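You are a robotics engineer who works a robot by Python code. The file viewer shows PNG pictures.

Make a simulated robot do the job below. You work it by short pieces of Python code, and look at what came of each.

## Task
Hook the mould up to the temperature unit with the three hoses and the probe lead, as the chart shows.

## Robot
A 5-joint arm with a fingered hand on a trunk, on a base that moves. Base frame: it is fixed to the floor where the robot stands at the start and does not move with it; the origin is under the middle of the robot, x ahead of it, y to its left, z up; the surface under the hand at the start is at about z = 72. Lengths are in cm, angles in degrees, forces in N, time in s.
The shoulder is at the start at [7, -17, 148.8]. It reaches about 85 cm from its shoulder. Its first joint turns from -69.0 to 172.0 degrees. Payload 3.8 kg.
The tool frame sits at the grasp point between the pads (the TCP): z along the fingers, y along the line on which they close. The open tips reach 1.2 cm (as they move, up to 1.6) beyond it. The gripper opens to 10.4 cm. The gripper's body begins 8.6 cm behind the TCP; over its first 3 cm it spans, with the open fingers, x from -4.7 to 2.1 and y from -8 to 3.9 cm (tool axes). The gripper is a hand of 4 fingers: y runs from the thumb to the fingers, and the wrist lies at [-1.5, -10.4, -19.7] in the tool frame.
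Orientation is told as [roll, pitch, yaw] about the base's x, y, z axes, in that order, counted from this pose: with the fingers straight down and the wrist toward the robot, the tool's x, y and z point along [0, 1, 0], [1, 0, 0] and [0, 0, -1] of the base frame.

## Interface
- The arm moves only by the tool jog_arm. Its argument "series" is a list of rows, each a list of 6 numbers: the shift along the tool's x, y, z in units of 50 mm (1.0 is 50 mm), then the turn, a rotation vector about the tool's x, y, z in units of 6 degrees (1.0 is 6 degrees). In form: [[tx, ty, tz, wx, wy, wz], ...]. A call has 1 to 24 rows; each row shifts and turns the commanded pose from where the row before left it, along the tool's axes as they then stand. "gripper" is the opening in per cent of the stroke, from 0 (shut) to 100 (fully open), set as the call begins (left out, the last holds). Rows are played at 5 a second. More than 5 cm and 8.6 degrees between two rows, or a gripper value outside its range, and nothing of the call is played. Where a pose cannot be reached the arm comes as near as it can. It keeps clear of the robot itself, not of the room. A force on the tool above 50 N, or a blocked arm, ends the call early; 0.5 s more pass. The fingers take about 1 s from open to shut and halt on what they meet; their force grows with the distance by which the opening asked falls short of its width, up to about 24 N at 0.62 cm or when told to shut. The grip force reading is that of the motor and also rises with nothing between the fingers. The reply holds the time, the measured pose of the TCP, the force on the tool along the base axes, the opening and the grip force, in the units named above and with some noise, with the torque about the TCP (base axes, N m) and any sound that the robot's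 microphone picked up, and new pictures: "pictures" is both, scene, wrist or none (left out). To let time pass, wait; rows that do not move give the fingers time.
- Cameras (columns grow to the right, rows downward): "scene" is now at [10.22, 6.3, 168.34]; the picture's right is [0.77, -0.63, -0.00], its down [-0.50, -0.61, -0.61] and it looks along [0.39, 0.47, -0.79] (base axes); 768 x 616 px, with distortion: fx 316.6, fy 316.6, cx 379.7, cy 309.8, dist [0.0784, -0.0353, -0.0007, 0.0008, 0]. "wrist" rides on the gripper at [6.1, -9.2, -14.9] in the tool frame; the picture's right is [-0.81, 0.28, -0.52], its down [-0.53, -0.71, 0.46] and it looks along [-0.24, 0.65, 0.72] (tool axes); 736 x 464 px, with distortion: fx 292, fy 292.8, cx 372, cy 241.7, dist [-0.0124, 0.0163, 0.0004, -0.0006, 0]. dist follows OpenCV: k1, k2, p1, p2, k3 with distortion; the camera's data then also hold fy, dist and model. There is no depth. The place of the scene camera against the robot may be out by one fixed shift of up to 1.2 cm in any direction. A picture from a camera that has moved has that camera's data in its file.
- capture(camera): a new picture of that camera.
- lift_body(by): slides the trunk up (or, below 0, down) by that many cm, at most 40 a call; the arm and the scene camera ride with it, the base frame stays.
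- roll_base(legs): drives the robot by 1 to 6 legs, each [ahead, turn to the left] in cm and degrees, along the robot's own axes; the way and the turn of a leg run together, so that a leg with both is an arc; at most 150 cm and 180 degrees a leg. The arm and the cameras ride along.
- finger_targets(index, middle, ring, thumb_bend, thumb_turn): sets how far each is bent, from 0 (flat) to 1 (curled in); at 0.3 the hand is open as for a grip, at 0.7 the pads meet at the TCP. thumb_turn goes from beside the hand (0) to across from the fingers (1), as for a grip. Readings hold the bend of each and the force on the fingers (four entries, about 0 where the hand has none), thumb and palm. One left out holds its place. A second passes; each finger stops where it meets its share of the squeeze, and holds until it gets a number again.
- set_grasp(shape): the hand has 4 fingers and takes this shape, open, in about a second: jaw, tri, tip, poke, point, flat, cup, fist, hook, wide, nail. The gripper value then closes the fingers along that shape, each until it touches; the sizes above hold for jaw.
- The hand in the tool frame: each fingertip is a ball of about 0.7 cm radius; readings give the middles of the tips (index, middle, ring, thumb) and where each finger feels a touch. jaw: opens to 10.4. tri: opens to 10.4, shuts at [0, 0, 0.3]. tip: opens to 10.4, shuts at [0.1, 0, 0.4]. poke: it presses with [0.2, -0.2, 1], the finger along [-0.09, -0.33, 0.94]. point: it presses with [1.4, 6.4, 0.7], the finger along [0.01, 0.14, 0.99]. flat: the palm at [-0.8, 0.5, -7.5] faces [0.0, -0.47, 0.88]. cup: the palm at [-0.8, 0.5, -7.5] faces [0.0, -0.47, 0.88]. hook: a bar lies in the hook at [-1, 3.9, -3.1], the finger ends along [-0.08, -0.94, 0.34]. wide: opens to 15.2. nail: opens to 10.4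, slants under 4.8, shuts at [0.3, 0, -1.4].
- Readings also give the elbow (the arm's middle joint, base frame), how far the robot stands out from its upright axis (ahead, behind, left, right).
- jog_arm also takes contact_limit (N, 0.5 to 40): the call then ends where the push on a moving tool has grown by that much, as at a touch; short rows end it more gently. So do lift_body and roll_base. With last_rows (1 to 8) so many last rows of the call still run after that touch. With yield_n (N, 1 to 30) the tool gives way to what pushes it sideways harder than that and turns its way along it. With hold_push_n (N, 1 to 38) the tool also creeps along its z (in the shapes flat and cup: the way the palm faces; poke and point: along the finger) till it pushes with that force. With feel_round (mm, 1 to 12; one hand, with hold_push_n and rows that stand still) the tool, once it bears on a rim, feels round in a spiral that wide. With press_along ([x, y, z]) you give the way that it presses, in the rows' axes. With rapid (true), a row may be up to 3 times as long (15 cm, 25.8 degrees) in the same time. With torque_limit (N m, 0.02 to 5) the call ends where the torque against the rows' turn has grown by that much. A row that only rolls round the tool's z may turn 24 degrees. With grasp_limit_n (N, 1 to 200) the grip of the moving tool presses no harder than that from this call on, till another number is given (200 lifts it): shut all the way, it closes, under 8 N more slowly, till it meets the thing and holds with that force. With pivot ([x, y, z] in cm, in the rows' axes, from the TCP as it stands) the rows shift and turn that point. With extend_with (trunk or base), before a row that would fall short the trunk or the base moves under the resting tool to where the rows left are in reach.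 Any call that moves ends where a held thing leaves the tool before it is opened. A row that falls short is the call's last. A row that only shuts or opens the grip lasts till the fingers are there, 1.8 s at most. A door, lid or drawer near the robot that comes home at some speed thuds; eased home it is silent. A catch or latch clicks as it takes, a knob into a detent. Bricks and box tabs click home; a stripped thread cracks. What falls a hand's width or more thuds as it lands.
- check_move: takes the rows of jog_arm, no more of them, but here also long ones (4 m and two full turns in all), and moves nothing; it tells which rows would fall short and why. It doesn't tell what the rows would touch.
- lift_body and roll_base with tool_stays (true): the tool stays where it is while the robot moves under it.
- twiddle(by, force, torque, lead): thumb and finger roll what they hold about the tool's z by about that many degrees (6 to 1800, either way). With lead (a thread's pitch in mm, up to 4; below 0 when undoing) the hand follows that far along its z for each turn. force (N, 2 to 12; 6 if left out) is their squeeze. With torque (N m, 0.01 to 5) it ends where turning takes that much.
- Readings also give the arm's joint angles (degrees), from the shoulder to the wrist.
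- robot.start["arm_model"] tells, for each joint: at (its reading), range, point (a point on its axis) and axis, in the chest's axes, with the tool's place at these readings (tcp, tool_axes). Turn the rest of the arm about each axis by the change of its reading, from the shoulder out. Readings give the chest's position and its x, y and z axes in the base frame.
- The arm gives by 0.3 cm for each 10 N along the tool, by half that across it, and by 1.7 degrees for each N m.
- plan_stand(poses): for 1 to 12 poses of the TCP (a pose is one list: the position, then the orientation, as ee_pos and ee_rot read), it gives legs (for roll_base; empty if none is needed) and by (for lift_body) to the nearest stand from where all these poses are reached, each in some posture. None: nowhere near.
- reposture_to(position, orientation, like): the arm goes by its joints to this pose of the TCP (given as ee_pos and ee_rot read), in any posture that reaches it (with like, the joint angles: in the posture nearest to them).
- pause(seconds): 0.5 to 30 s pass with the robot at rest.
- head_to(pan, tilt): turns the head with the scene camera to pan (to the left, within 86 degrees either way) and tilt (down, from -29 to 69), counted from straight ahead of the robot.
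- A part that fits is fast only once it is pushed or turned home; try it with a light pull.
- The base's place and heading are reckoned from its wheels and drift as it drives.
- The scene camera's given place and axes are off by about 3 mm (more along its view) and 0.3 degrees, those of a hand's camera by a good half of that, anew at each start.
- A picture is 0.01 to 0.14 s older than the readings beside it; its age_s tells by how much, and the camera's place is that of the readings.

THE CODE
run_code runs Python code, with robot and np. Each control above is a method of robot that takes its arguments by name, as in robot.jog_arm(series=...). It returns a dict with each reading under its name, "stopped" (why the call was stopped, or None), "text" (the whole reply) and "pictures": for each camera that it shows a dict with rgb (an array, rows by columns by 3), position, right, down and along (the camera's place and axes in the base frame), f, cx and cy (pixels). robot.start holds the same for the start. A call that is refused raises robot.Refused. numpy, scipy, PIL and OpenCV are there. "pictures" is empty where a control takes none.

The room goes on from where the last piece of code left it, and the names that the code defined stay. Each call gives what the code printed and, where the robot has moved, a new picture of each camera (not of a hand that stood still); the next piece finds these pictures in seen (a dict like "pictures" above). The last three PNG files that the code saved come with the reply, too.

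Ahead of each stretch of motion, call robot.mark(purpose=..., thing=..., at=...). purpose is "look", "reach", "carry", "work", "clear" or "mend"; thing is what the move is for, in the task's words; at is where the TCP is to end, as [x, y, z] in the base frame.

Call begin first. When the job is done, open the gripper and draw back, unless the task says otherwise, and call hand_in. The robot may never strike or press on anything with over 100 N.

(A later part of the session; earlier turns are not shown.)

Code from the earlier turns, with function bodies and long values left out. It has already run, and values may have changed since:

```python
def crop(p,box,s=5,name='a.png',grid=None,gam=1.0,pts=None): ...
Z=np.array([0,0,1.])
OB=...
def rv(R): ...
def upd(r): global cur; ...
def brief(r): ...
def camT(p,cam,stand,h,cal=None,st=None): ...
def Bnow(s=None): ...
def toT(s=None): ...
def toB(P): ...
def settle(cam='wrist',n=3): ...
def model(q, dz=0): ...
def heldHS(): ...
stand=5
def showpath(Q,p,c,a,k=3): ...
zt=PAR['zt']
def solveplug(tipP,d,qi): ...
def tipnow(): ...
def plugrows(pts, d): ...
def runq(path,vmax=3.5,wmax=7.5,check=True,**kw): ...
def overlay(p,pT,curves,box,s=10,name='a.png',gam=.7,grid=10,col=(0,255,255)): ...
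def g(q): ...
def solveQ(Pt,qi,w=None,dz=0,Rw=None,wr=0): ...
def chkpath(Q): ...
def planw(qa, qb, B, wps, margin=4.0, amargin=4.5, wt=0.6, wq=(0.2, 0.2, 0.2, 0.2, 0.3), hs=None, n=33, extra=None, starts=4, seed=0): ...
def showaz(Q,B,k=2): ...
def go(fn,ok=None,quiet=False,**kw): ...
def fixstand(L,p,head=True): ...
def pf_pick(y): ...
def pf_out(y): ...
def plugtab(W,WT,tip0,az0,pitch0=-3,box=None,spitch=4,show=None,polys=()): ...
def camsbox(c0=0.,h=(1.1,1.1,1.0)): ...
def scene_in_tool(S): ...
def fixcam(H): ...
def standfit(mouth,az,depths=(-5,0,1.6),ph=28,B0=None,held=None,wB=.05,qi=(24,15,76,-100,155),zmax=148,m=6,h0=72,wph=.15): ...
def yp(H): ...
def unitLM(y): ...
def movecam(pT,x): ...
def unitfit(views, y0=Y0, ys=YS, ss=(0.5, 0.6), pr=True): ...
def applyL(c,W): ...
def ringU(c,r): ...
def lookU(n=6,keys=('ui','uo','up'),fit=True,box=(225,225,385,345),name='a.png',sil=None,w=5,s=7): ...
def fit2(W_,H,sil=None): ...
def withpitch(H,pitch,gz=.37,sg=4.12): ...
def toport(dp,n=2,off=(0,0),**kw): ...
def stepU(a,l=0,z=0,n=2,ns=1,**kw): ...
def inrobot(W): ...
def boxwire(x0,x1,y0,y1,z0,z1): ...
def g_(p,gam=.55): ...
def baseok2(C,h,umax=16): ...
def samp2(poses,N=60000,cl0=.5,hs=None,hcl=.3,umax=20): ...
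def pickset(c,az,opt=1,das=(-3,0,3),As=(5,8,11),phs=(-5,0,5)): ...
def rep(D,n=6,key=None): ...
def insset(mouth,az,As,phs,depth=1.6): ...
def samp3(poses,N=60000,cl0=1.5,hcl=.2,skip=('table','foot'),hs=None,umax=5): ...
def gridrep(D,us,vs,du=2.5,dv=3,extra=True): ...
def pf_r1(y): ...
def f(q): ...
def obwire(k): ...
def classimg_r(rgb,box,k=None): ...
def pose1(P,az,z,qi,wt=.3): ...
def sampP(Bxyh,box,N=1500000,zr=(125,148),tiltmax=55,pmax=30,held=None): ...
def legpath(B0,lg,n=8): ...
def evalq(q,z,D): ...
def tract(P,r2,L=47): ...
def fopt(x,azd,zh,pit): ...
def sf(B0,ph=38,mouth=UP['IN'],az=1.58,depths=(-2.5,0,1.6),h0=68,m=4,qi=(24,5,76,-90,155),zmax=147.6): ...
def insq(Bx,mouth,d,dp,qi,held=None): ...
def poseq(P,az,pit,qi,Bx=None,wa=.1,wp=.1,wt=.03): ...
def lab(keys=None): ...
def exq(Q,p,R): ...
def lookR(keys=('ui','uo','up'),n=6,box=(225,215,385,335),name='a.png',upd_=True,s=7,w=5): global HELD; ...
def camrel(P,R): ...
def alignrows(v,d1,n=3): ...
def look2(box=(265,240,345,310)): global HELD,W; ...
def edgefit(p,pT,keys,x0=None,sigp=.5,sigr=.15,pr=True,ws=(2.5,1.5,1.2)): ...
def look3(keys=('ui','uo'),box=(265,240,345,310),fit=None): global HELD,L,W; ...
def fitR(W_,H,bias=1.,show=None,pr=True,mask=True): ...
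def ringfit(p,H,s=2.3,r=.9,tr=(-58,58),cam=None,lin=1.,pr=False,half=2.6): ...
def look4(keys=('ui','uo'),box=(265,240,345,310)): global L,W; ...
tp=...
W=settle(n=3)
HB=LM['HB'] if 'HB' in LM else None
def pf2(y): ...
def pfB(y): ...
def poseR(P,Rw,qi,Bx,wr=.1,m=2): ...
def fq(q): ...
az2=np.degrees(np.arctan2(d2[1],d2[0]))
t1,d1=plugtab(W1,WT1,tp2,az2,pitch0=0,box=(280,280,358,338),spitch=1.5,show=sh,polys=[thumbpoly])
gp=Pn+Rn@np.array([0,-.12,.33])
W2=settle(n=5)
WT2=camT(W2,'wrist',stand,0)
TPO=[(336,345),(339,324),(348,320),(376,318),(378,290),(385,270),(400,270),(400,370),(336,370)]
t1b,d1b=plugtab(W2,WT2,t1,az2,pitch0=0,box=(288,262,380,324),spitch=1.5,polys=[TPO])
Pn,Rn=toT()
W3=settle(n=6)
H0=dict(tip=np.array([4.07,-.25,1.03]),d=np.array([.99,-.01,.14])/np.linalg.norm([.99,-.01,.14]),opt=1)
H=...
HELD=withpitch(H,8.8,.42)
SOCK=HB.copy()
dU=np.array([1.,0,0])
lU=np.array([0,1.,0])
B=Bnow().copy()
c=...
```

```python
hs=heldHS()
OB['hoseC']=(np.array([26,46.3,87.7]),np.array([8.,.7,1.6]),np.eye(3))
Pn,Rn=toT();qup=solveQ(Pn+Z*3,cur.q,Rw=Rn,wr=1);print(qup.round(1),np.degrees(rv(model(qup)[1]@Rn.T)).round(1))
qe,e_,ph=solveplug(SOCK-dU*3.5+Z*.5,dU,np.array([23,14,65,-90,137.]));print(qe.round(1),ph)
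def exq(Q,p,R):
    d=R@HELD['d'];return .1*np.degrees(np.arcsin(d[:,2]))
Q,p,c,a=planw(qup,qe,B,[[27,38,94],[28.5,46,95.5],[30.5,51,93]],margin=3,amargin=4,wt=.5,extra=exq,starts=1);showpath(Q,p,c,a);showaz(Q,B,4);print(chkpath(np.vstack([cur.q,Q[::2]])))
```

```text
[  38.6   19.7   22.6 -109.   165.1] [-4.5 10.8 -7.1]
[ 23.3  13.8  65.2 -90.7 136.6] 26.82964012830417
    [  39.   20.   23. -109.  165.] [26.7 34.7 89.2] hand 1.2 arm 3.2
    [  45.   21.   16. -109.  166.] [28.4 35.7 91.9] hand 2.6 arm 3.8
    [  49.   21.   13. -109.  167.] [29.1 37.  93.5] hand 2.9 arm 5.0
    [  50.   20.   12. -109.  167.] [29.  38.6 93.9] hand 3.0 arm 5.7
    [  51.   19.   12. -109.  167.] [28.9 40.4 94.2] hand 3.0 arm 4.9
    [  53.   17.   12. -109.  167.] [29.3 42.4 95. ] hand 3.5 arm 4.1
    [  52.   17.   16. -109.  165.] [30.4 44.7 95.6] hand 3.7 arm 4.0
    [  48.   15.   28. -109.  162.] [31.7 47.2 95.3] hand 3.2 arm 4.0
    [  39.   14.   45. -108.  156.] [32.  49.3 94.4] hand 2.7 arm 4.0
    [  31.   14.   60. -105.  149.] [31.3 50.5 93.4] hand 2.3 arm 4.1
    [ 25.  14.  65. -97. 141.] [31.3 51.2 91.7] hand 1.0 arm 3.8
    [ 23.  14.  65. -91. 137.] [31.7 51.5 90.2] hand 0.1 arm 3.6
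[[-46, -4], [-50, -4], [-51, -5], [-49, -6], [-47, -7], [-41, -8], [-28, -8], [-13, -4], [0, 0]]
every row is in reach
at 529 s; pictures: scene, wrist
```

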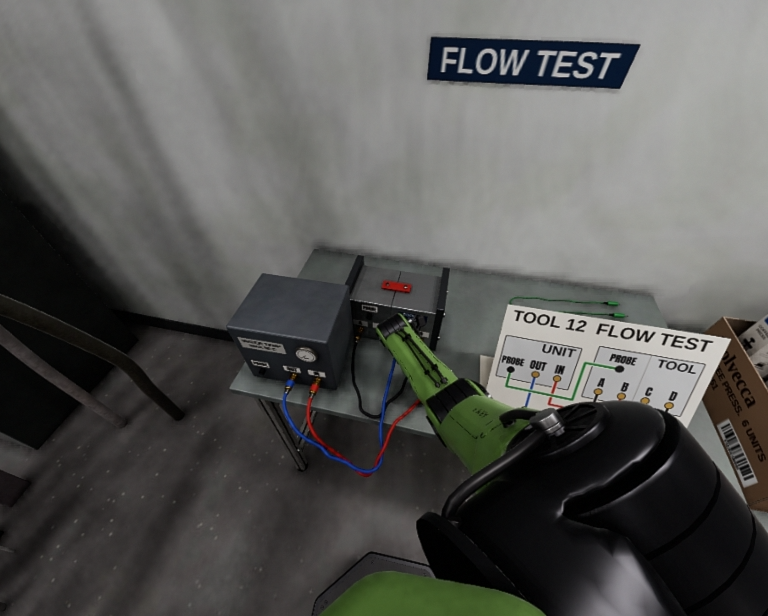

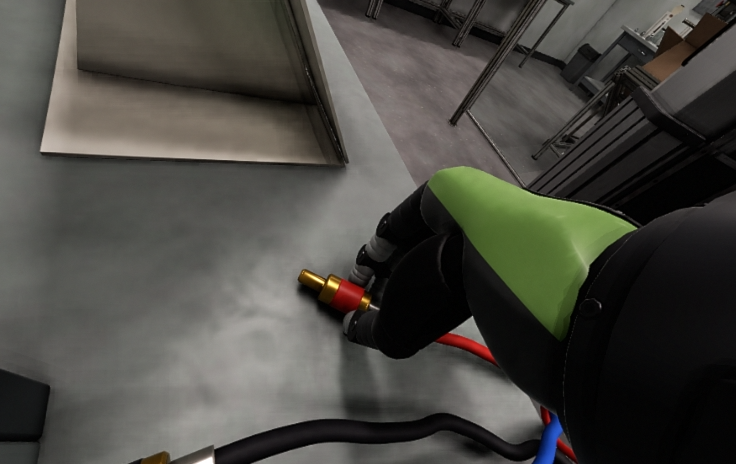

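```python
def exq(Q,p,R):
    d=R@HELD['d'];tip=p+R@HELD['tip'];return np.r_[.05*np.degrees(np.arcsin(d[:,2])),3*np.clip(86.0-tip[:,2],0,None)]
Q,p,c,a=planw(cur.q,qe,B,[[27.2,35.3,90.5],[27.5,39,94.3],[28.5,46,95.5],[30.5,51,93]],margin=2.5,amargin=3.5,wt=.8,extra=exq,starts=1,n=41);showpath(Q,p,c,a,2);showaz(Q,B,4);print(chkpath(Q))
```

```text
[  23.   19.   50. -108.  167.] [26.6 34.7 86.3] hand -0.2 arm 7.2
    [  18.   20.   60. -108.  164.] [27.2 34.7 87.2] hand 0.7 arm 9.0
    [  13.   20.   70. -109.  162.] [27.4 34.9 88.4] hand 1.8 arm 10.1
    [  10.   21.   78. -109.  159.] [27.4 35.3 89.7] hand 2.5 arm 10.8
    [   7.   22.   84. -109.  157.] [27.4 35.8 91. ] hand 2.7 arm 11.4
    [   6.   22.   89. -109.  155.] [27.4 36.5 92.2] hand 3.0 arm 11.8
    [   5.   22.   92. -109.  153.] [27.5 37.4 93.1] hand 3.2 arm 12.0
    [   5.   22.   93. -109.  151.] [27.6 38.5 93.9] hand 3.4 arm 12.0
    [   6.   21.   94. -109.  149.] [27.6 39.7 94.5] hand 3.8 arm 11.8
    [   7.   21.   94. -109.  147.] [27.7 40.9 95. ] hand 4.3 arm 11.5
    [   8.   20.   94. -109.  146.] [27.8 42.1 95.3] hand 4.4 arm 11.1
    [  10.   19.   93. -109.  145.] [28.  43.4 95.5] hand 4.1 arm 10.6
    [  12.   18.   91. -108.  144.] [28.2 44.7 95.6] hand 3.9 arm 9.9
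    [  13.   17.   89. -108.  143.] [28.5 46.  95.5] hand 3.6 arm 9.2
    [  15.   16.   86. -106.  142.] [28.9 47.3 95.2] hand 3.3 arm 8.5
    [  17.   15.   84. -105.  141.] [29.3 48.6 94.8] hand 2.9 arm 7.7
    [  19.   15.   80. -102.  140.] [29.7 49.7 94.3] hand 2.7 arm 6.8
    [  20.   14.   77. -100.  139.] [30.2 50.6 93.5] hand 2.3 arm 5.9
    [ 21.  14.  73. -97. 138.] [30.7 51.2 92.6] hand 1.6 arm 5.0
    [ 22.  14.  69. -94. 137.] [31.2 51.4 91.4] hand 0.9 arm 4.2
    [ 23.  14.  65. -91. 137.] [31.7 51.5 90.2] hand 0.1 arm 3.6
[[-39, 1], [-29, 3], [-21, 5], [-14, 6], [-10, 6], [-8, 5], [-6, 3], [-4, 2], [-3, 1], [-1, 0], [0, 0]]
every row is in reach
at 529 s; pictures: scene, wrist
```

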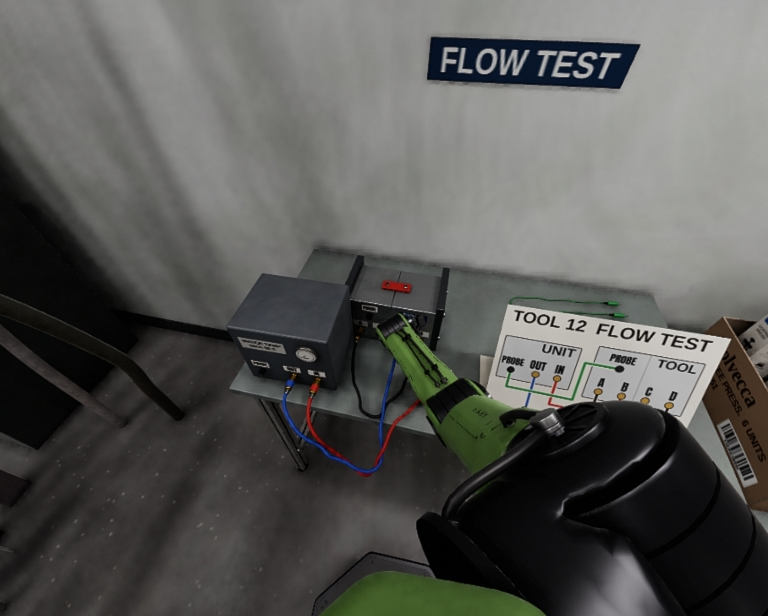

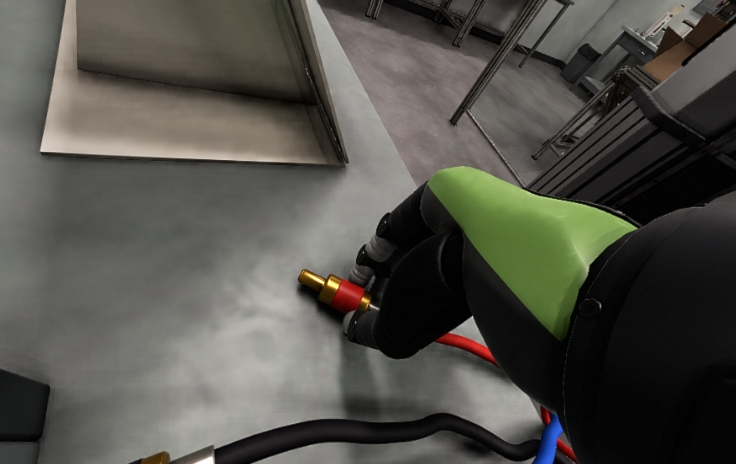

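```python
robot.mark(purpose='carry',thing='red hose, second plug to B',at=toB(SOCK-dU*7.5).round(1).tolist())
r=go('lift_body',by=2,quiet=True);print(r['finger_gap'],r['touch'])
B=Bnow().copy();qe,e_,ph=solveplug(SOCK-dU*3.5+Z*.5,dU,qe)
Q,p,c,a=planw(cur.q,qe,B,[[27.2,36,92],[27.5,40,94.5],[28.5,46,95.5],[30.5,51,93]],margin=2.5,amargin=3.5,wt=.8,extra=exq,starts=1,n=41);showpath(Q,p,c,a,5)
assert c[1:-4].min()>.5 and a.min()>3
r=runq(Q,vmax=2,wmax=5)
W4=settle(n=6);H,ang,uv=fit2(W4,HELD);print(yp(H),'%.1f'%ang,uv.round(1).tolist(),np.round(ringfit(W4,withpitch(H,8.,.37)),1));fitR(W4,HELD)
WT=camT(W4,'wrist',stand,0);overlay(W4,WT,lab()+[ringU(SOCK,.5),np.array([SOCK,SOCK-8*dU])],(150,120,400,370),5,'a.png',.7,20)
```

```text
1.21 [[0.79, 0.71, 0.53], [-0.84, 0.33, 0.32], None, [-0.08, -1.0, 0.41]]
    [  22.   19.   51. -109.  167.] [26.7 34.6 88.3] hand 1.8 arm 7.9
    [  11.   20.   75. -109.  162.] [27.4 35.3 90.8] hand 2.8 arm 10.6
    [   7.   21.   86. -109.  157.] [27.3 37.5 93.2] hand 3.3 arm 11.3
    [   9.   20.   88. -109.  152.] [27.6 40.3 94.5] hand 3.7 arm 10.8
    [  12.   18.   87. -109.  149.] [27.9 43.  95.3] hand 4.0 arm 10.1
    [  15.   16.   84. -107.  146.] [28.5 46.  95.5] hand 3.6 arm 8.9
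    [  19.   14.   78. -103.  142.] [29.4 49.  94.7] hand 2.8 arm 7.2
    [ 21.  14.  71. -96. 139.] [30.5 51.  93. ] hand 1.9 arm 5.4
    [ 24.  14.  61. -88. 136.] [32.1 51.3 90.5] hand 0.1 arm 4.0
rows 16
stopped None; time_s 533.8; ee_pos [21.02, 55.28, 90.33]; ee_rot [8.9, 26.7, -78.4]; force [-0.4, -0.1, -0.4]; torque [-0.01, -0.01, 0.0]
finger_gap 1.24; gripper_force 8.1; finger forces [2.6, 4.5, 0.0, 0.0, 6.7, 0.0]
fingertips [[0.92, 1.22, 0.26], [-0.9, 0.84, 0.34], [-2.5, -0.37, -6.56], [-0.14, -1.66, 0.34]]
joint angles [24.0, 13.9, 0.0, 61.2, 0.0, -87.5, 136.6]; chest position [-34.31, 25.9, 146.13]; 
  >> touch: [[0.88, 0.67, 0.47], [-0.97, 0.45, 0.27], -, [-0.06, -1.01, 0.36]]
  >> joints allow a turn about the tool's z of: [0.0, 0.0]
q err [ 0.06  0.16 -0.28  0.06  0.33]
yaw 1.6 pitch 13.8 24.7 [[301.6, 276.6], [359.7, 303.4]] [-5.6 -1.3  0.3]
  fitR yaw -0.4 pitch 10.7 [ 4.03 -0.15  1.13]
at 534 s; pictures: scene, wrist, a.png
```

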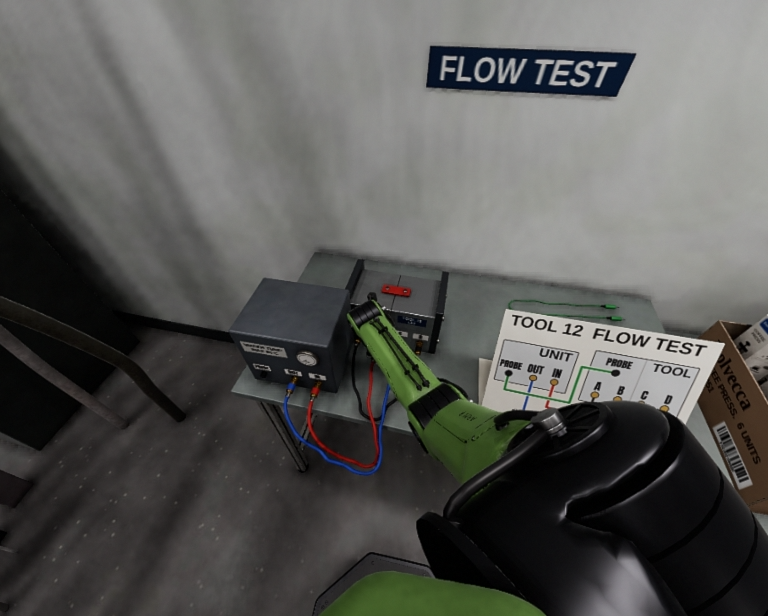

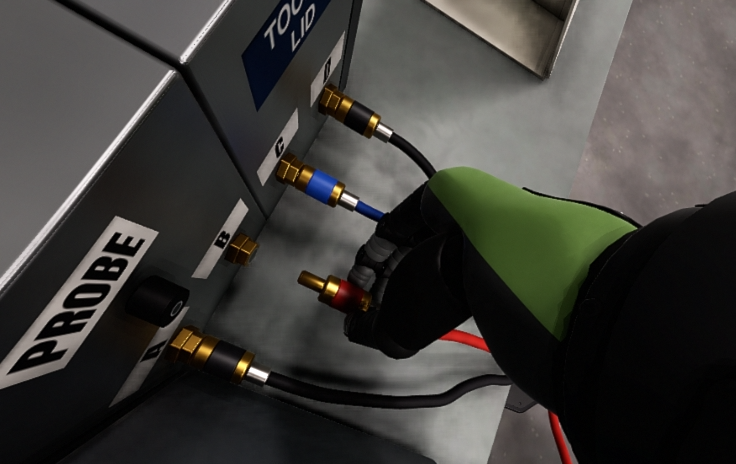

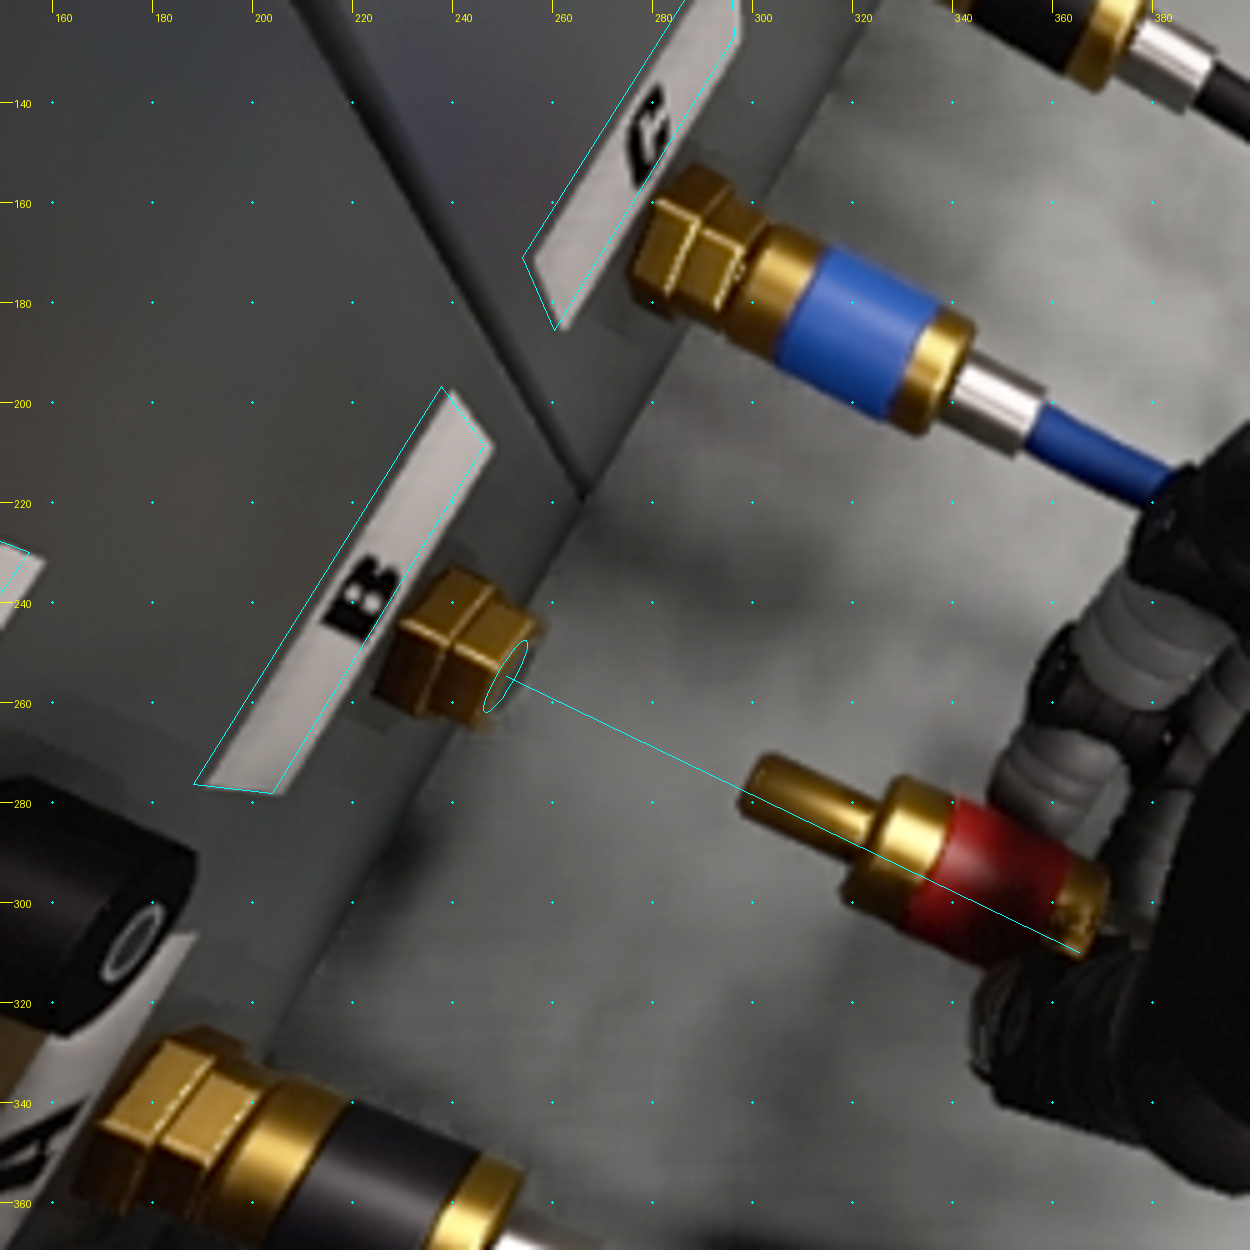

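```python
L,x=edgefit(W4,WT,('p','b','lc','ld','t'),sigp=.5,sigr=.15,ws=(3.5,2,1.5,1.2));fixstand(L,W4,True);WP4,LP4=W4,L
HELD=withpitch(H,12.2,.44);print(yp(HELD),HELD['tip'].round(2))
t,d=tipnow();print((t-SOCK).round(2),d.round(3))
robot.mark(purpose='work',thing='red hose, second plug into B',at=toB(SOCK-dU*2.4).round(1).tolist())
r=toport(-.5,n=4,grasp_limit_n=10);brief(r)
look4(keys=('p','b','lc','ld'));H,ang,uv=fit2(W,HELD);print(np.round(ringfit(W,withpitch(H,8.,.37)),1));fitR(W,HELD)
```

```text
edgefit [ 0.13 -0.02  0.01  0.08  0.1   0.06 -0.02] med 0.07 TCP shift [0.1  0.   0.01] TCP [32.43 51.18 90.46]
stand moved [ 0.12 -0.06  0.01] turn 0.06
yaw 0.8 pitch 12.2 [ 3.93 -0.06  1.31]
[-3.28 -0.13  0.37] [ 1.    0.02 -0.06]
stopped None; time_s 535.1; ee_pos [23.87, 56.04, 89.79]; ee_rot [13.0, 28.9, -77.1]; force [-1.1, -0.2, -0.6]; torque [0.0, -0.01, 0.03]
finger_gap 1.26; gripper_force 9.9; finger forces [3.4, 5.7, 0.0, 0.0, 8.5, 0.0]
fingertips [[0.92, 1.22, 0.26], [-0.76, 0.94, 0.28], [-2.5, -0.37, -6.56], [-0.14, -1.66, 0.34]]
joint angles [26.1, 14.8, 0.0, 55.6, 0.0, -80.0, 137.3]; chest position [-34.3, 25.9, 146.13]; 
  >> touch: [[0.8, 0.77, 0.5], [-0.84, 0.4, 0.3], -, [-0.07, -0.95, 0.3]]
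  >> joints allow a turn about the tool's z of: [0.0, 0.0]
  fitplug yaw 1.0 pitch 14.7 img angle 23.8 [[301.2, 277.2], [359.6, 302.9]]
edgefit [ 0.03 -0.12  0.08  0.22 -0.04  0.    0.02] med 0.07 TCP shift [ 0.04 -0.05  0.08] TCP [35.1  51.51 89.89]
tip [-0.57  0.17  0.06] across the view 0.17 yaw 0.4 pitch 0.2
[-13.5  -2.3   0.2]
  fitR yaw -1.4 pitch 11.0 [ 4.03 -0.19  1.15]
at 535 s; pictures: scene, wrist, a.png
```

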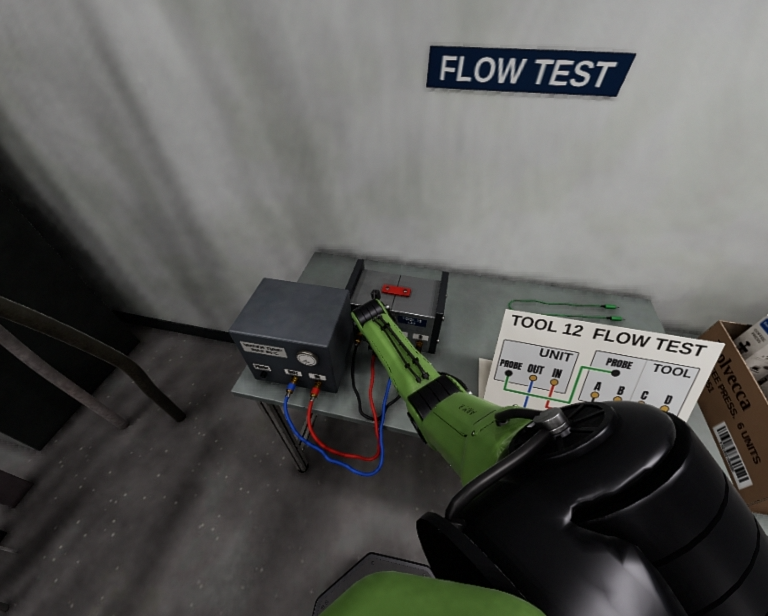

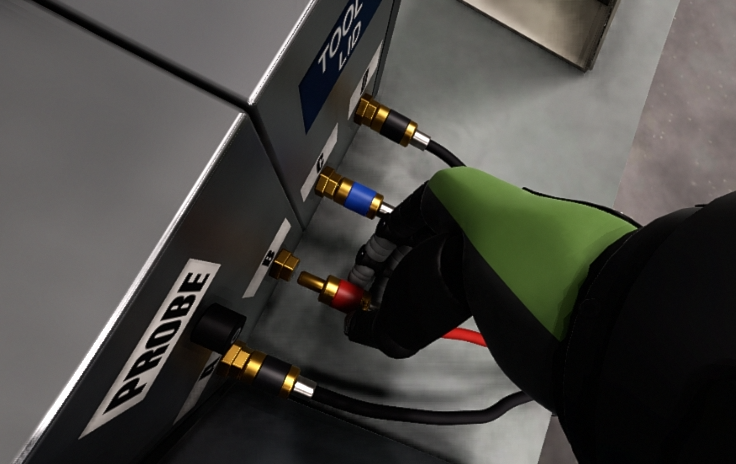

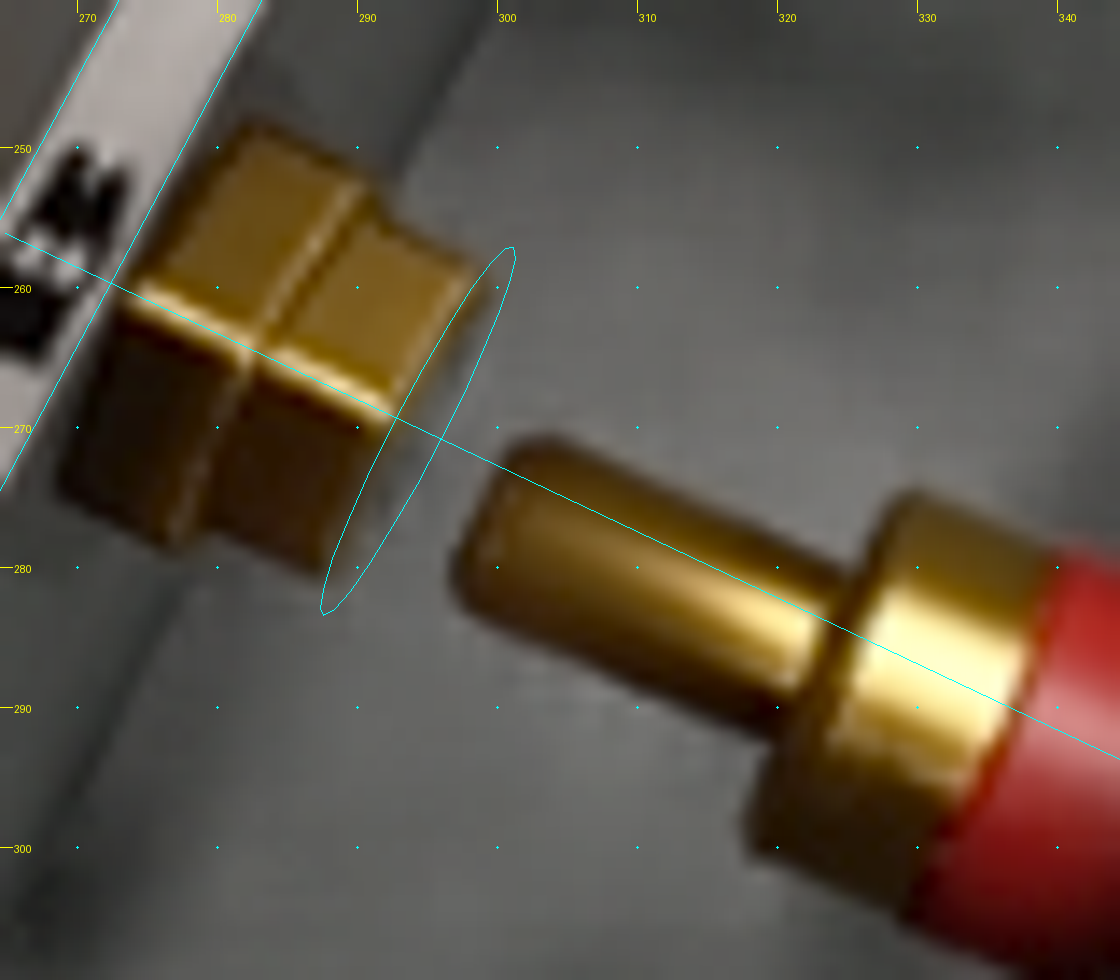

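```python
fixstand(L,W,False);HELD=withpitch(H,12.7,.44)
t0,d0=tipnow();print((t0-SOCK).round(2))
rows=plugrows([t0+dU*.15-lU*.2,t0+dU*.4-lU*.21],d0)[0]
r=go('jog_arm',series=rows,quiet=True,contact_limit=3,ok='force');brief(r)
look4(keys=('p','b','lc','ld'))
```

```text
stand moved [ 0.04 -0.05  0.08] turn 0.00
[-0.57  0.21  0.05]
stopped None; time_s 535.9; ee_pos [24.25, 55.99, 89.82]; ee_rot [13.0, 28.8, -77.1]; force [-1.0, -1.0, -0.7]; torque [-0.02, 0.03, 0.01]
finger_gap 1.19; gripper_force 9.7; finger forces [3.5, 5.2, 0.0, 0.0, 8.3, 0.1]
fingertips [[0.92, 1.22, 0.26], [-0.95, 0.92, 0.41], [-2.5, -0.37, -6.56], [0.01, -1.55, 0.29]]
joint angles [26.8, 15.1, 0.0, 54.1, 0.0, -79.4, 136.9]; chest position [-34.3, 25.92, 146.13]; 
  >> touch: [[0.84, 0.75, 0.48], [-0.86, 0.52, 0.37], -, [-0.12, -1.01, 0.37]]
  >> joints allow a turn about the tool's z of: [0.0, 0.0]
  fitplug yaw 2.1 pitch 14.2 img angle 25.0 [[302.0, 276.0], [359.7, 302.9]]
edgefit [-0.   -0.12  0.04  0.14  0.01 -0.04  0.02] med 0.07 TCP shift [-0.01 -0.07  0.04] TCP [35.58 51.34 89.87]
tip [-0.09  0.04  0.04] across the view 0.04 yaw 1.4 pitch 0.2
at 536 s; pictures: scene, wrist, a.png
```

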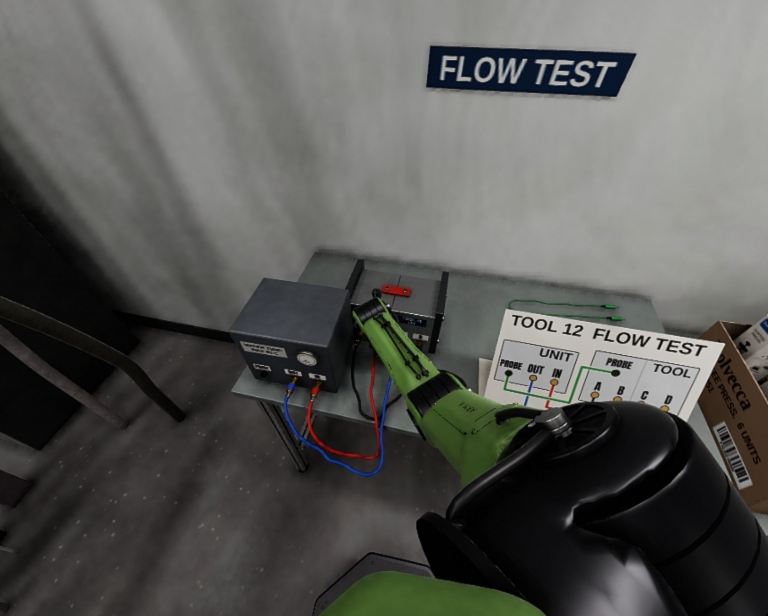

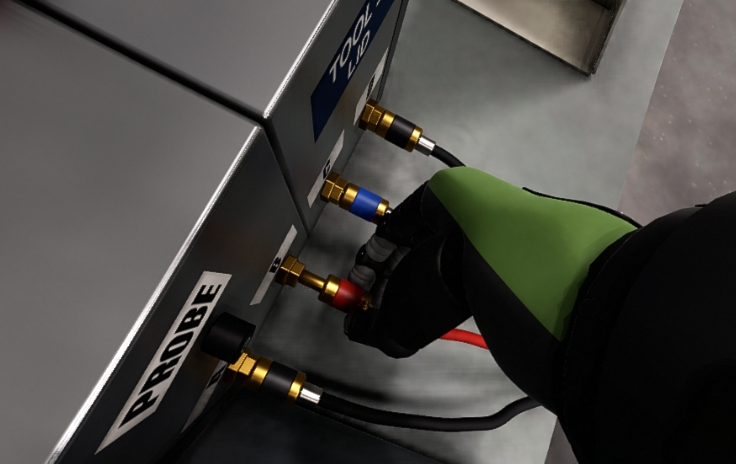

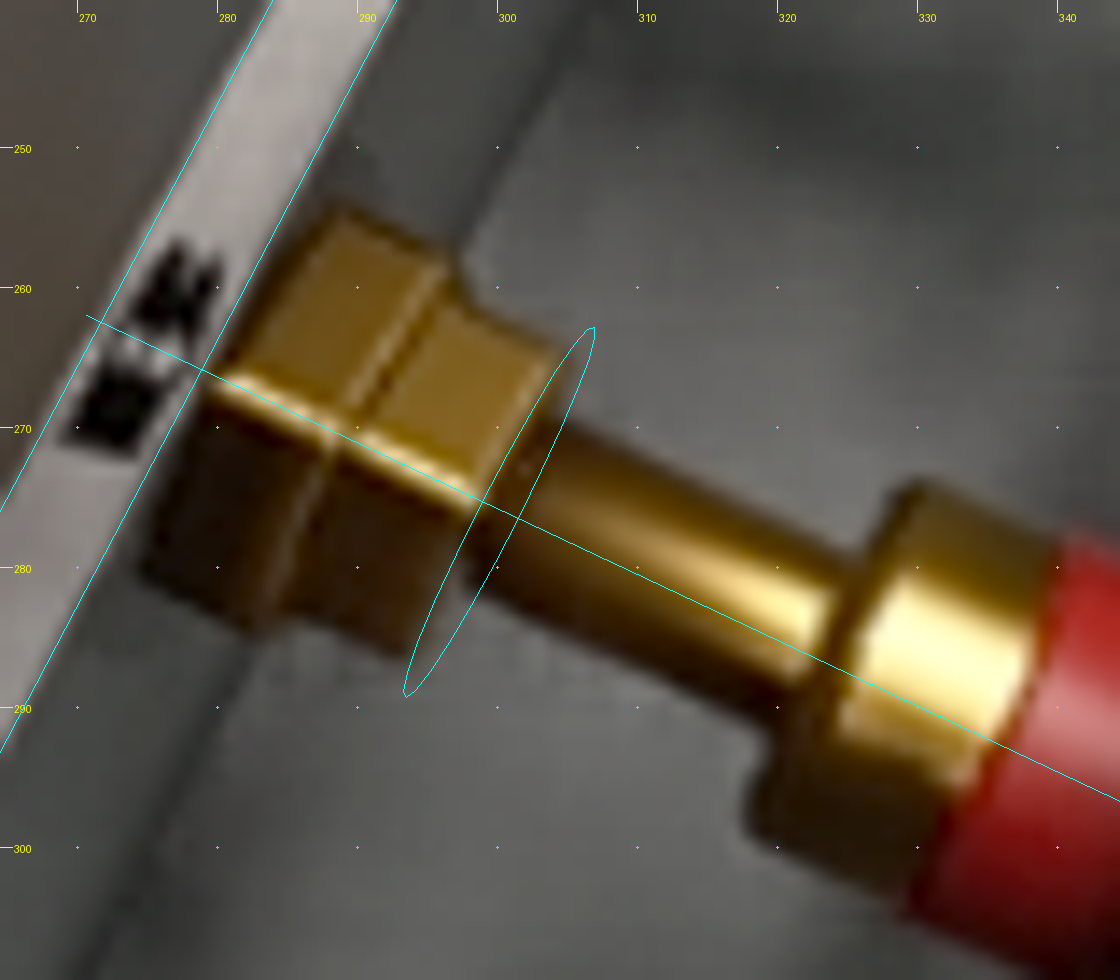

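```python
Pref,Rref=toT()
F,M=stepU(.75,l=.03,n=3,ns=1,contact_limit=8,grasp_limit_n=12)
look4(keys=('p','b','lc','ld'))
```

```text
F [-5.1 -0.5 -0.7] M [ 0.02 -0.    0.05] dTCP [ 0.4  -0.21 -0.07] rot [-0.2  0.  -0. ] 
   tips [[0.81, 1.2, 0.48], [-0.82, 0.82, 0.52], [-0.06, -1.51, 0.31]] ff [ 5.4  8.9  0.1  0.  12.1  0.1] touch [[0.76, 0.66, 0.42], [-0.74, 0.46, 0.48], None, [-0.14, -0.95, 0.37]]
  fitplug yaw 1.9 pitch 16.7 img angle 23.6 [[302.1, 278.8], [360.1, 304.1]]
edgefit [-0.02  0.   -0.01  0.24  0.03 -0.12  0.02] med 0.08 TCP shift [-0.02  0.08 -0.01] TCP [36.07 51.25 89.81]
tip [ 0.4  -0.05 -0.03] across the view -0.05 yaw 1.4 pitch 0.1
at 538 s; pictures: scene, wrist, a.png
```

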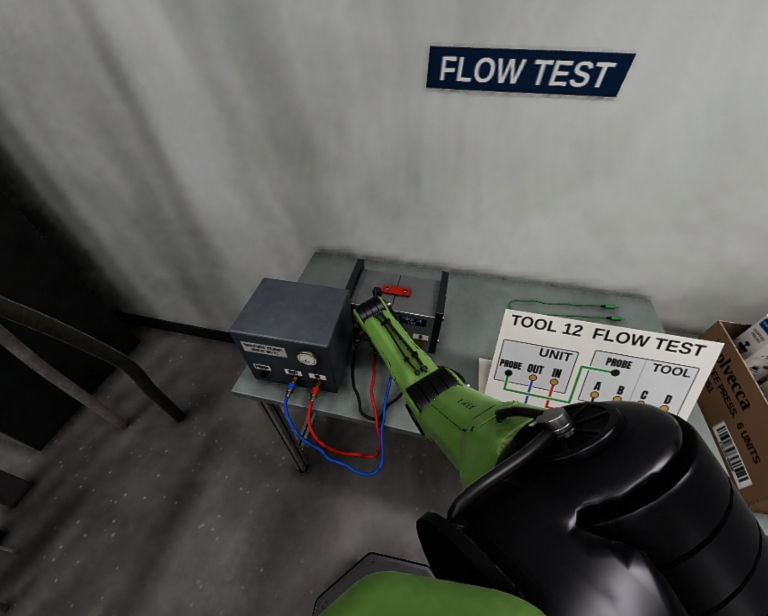

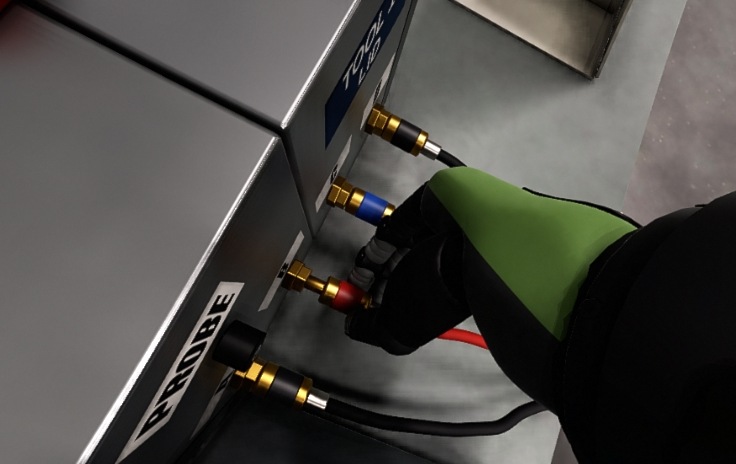

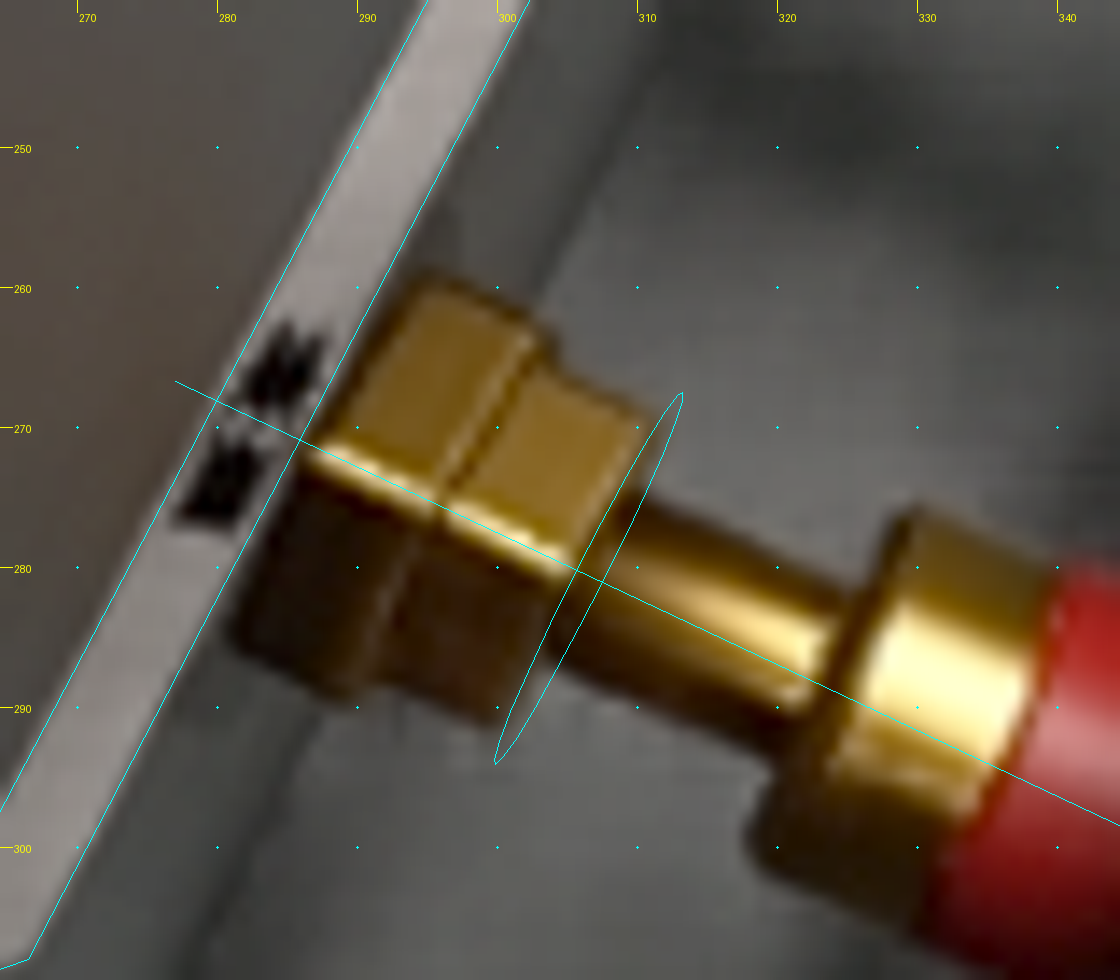

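```python
F,M=stepU(1.3,l=.12,z=-.03,n=5,ns=1,grasp_limit_n=14)
W=settle(n=3);crop(W,(280,185,420,335),7,'a.png',10,.65)
```

```text
F [-17.7  -2.1   1.2] M [-0.05  0.05 -0.09] dTCP [ 0.96 -0.21 -0.  ] rot [-0.5  0.6 -0.1] 
   tips [[0.93, 1.13, 0.41], [-0.89, 0.94, 0.58], [-0.12, -1.5, 0.29]] ff [ 8.2 14.8  0.   0.1 15.   0. ] touch [[0.75, 0.6, 0.51], [-0.64, 0.67, 0.54], None, [-0.18, -0.99, 0.38]]
at 539 s; pictures: scene, wrist, a.png
```

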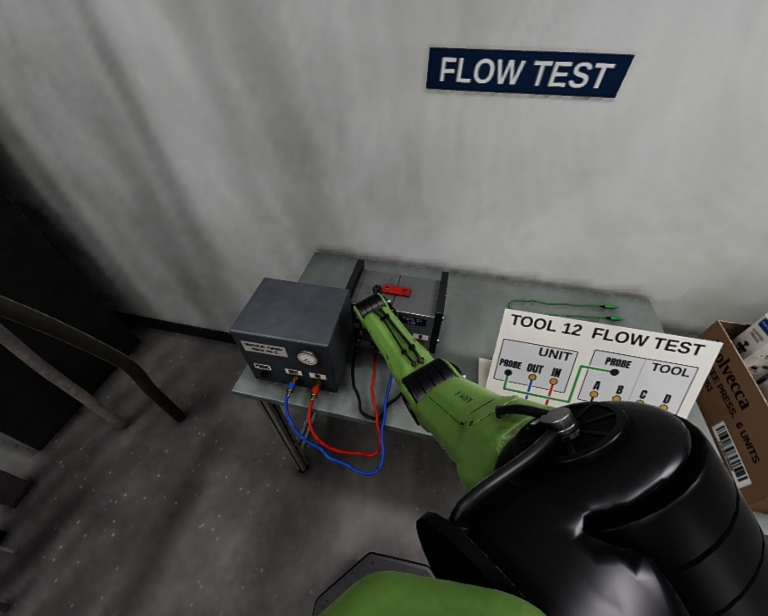

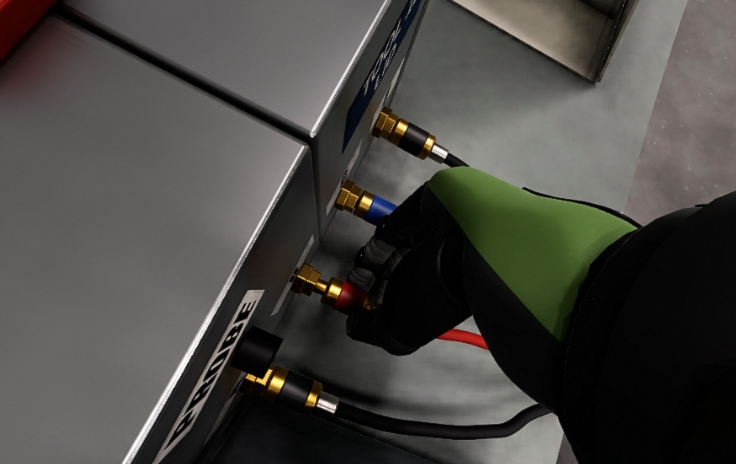

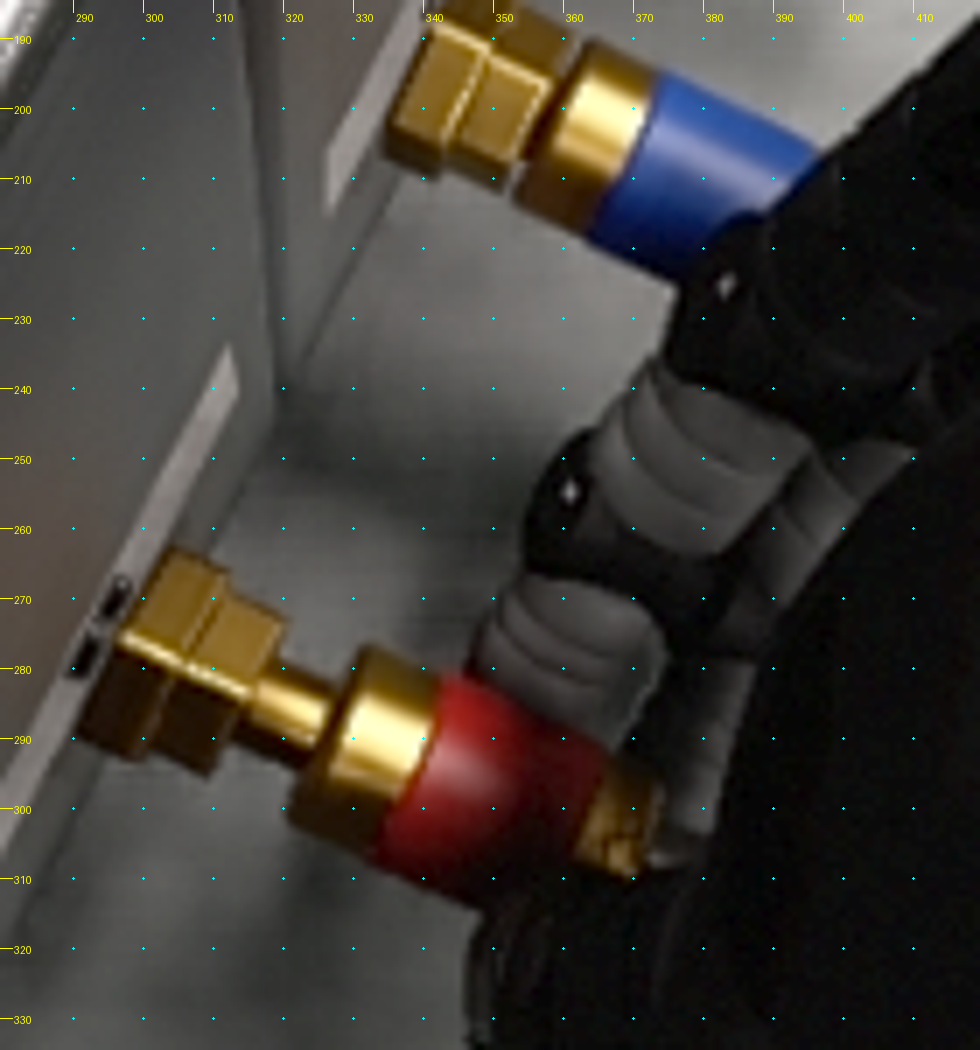

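```python
F,M=stepU(.5,l=.13,z=.05,n=3,ns=2)
W=settle(n=3);crop(W,(280,185,420,335),7,'a.png',10,.65)
```

```text
F [-24.1  -4.    1.8] M [-0.04  0.16 -0.07] dTCP [ 1.14 -0.19 -0.18] rot [-0.7  1.  -0.5] 
   tips [[0.93, 1.13, 0.41], [-0.89, 0.94, 0.58], [-0.39, -1.5, 0.26]] ff [ 8.6 20.7  0.   0.  15.9  0. ] touch [[0.76, 0.79, 0.5], [-0.73, 0.7, 0.5], None, [-0.33, -1.01, 0.36]]
at 541 s; pictures: scene, wrist, a.png
```

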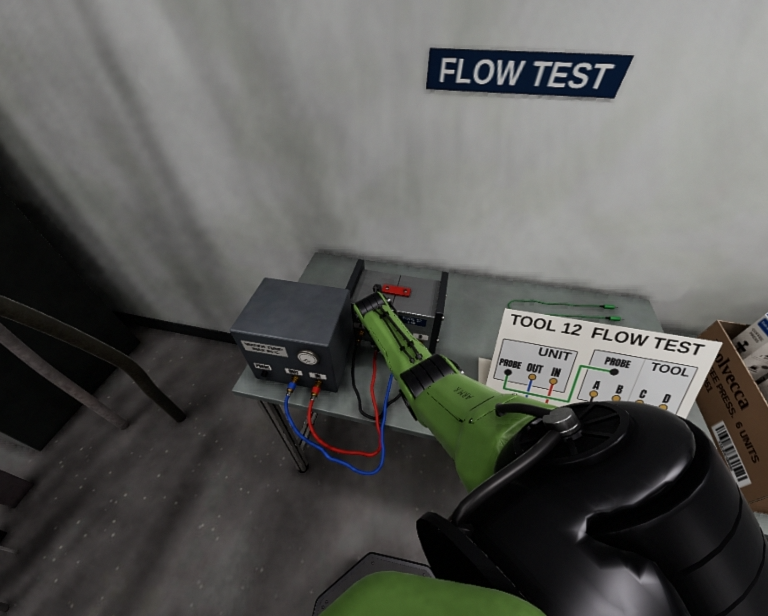

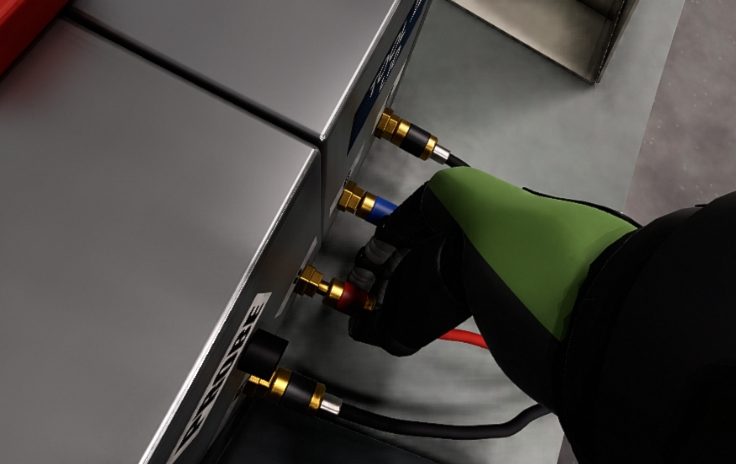

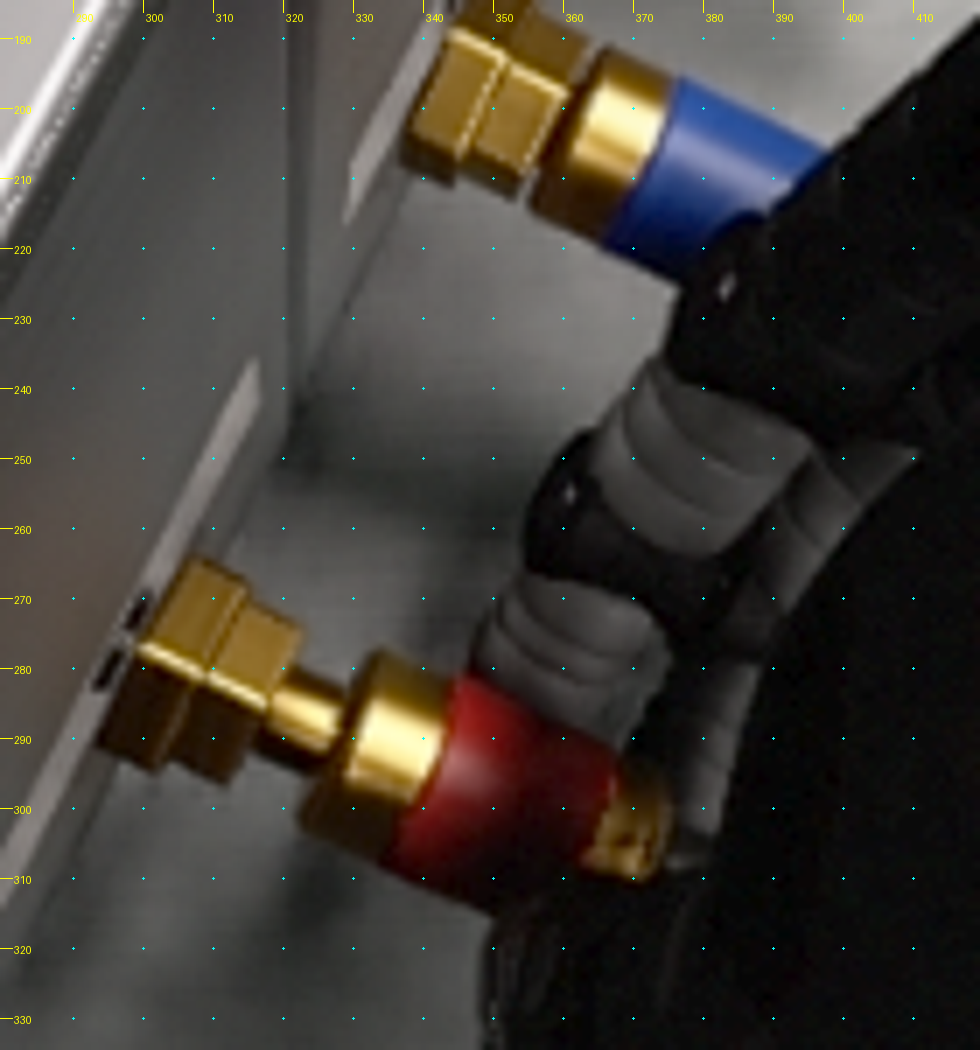

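```python
F,M=stepU(.2,l=.1,z=.22,n=3,ns=2)
W=settle(n=3);crop(W,(280,185,420,335),7,'a.png',10,.65)
```

```text
>> heard: snap
F [-17.8  -5.3  -0.4] M [-0.01  0.1  -0.08] dTCP [ 1.77 -0.09 -0.02] rot [-0.6  0.9 -0.4] 
   tips [[0.9, 1.16, 0.36], [-0.89, 0.94, 0.58], [-0.27, -1.5, 0.3]] ff [ 9.5 17.6  0.   0.  14.4  0. ] touch [[0.88, 0.78, 0.44], [-0.61, 0.74, 0.52], None, [-0.27, -0.99, 0.4]]
at 543 s; pictures: scene, wrist, a.png
```

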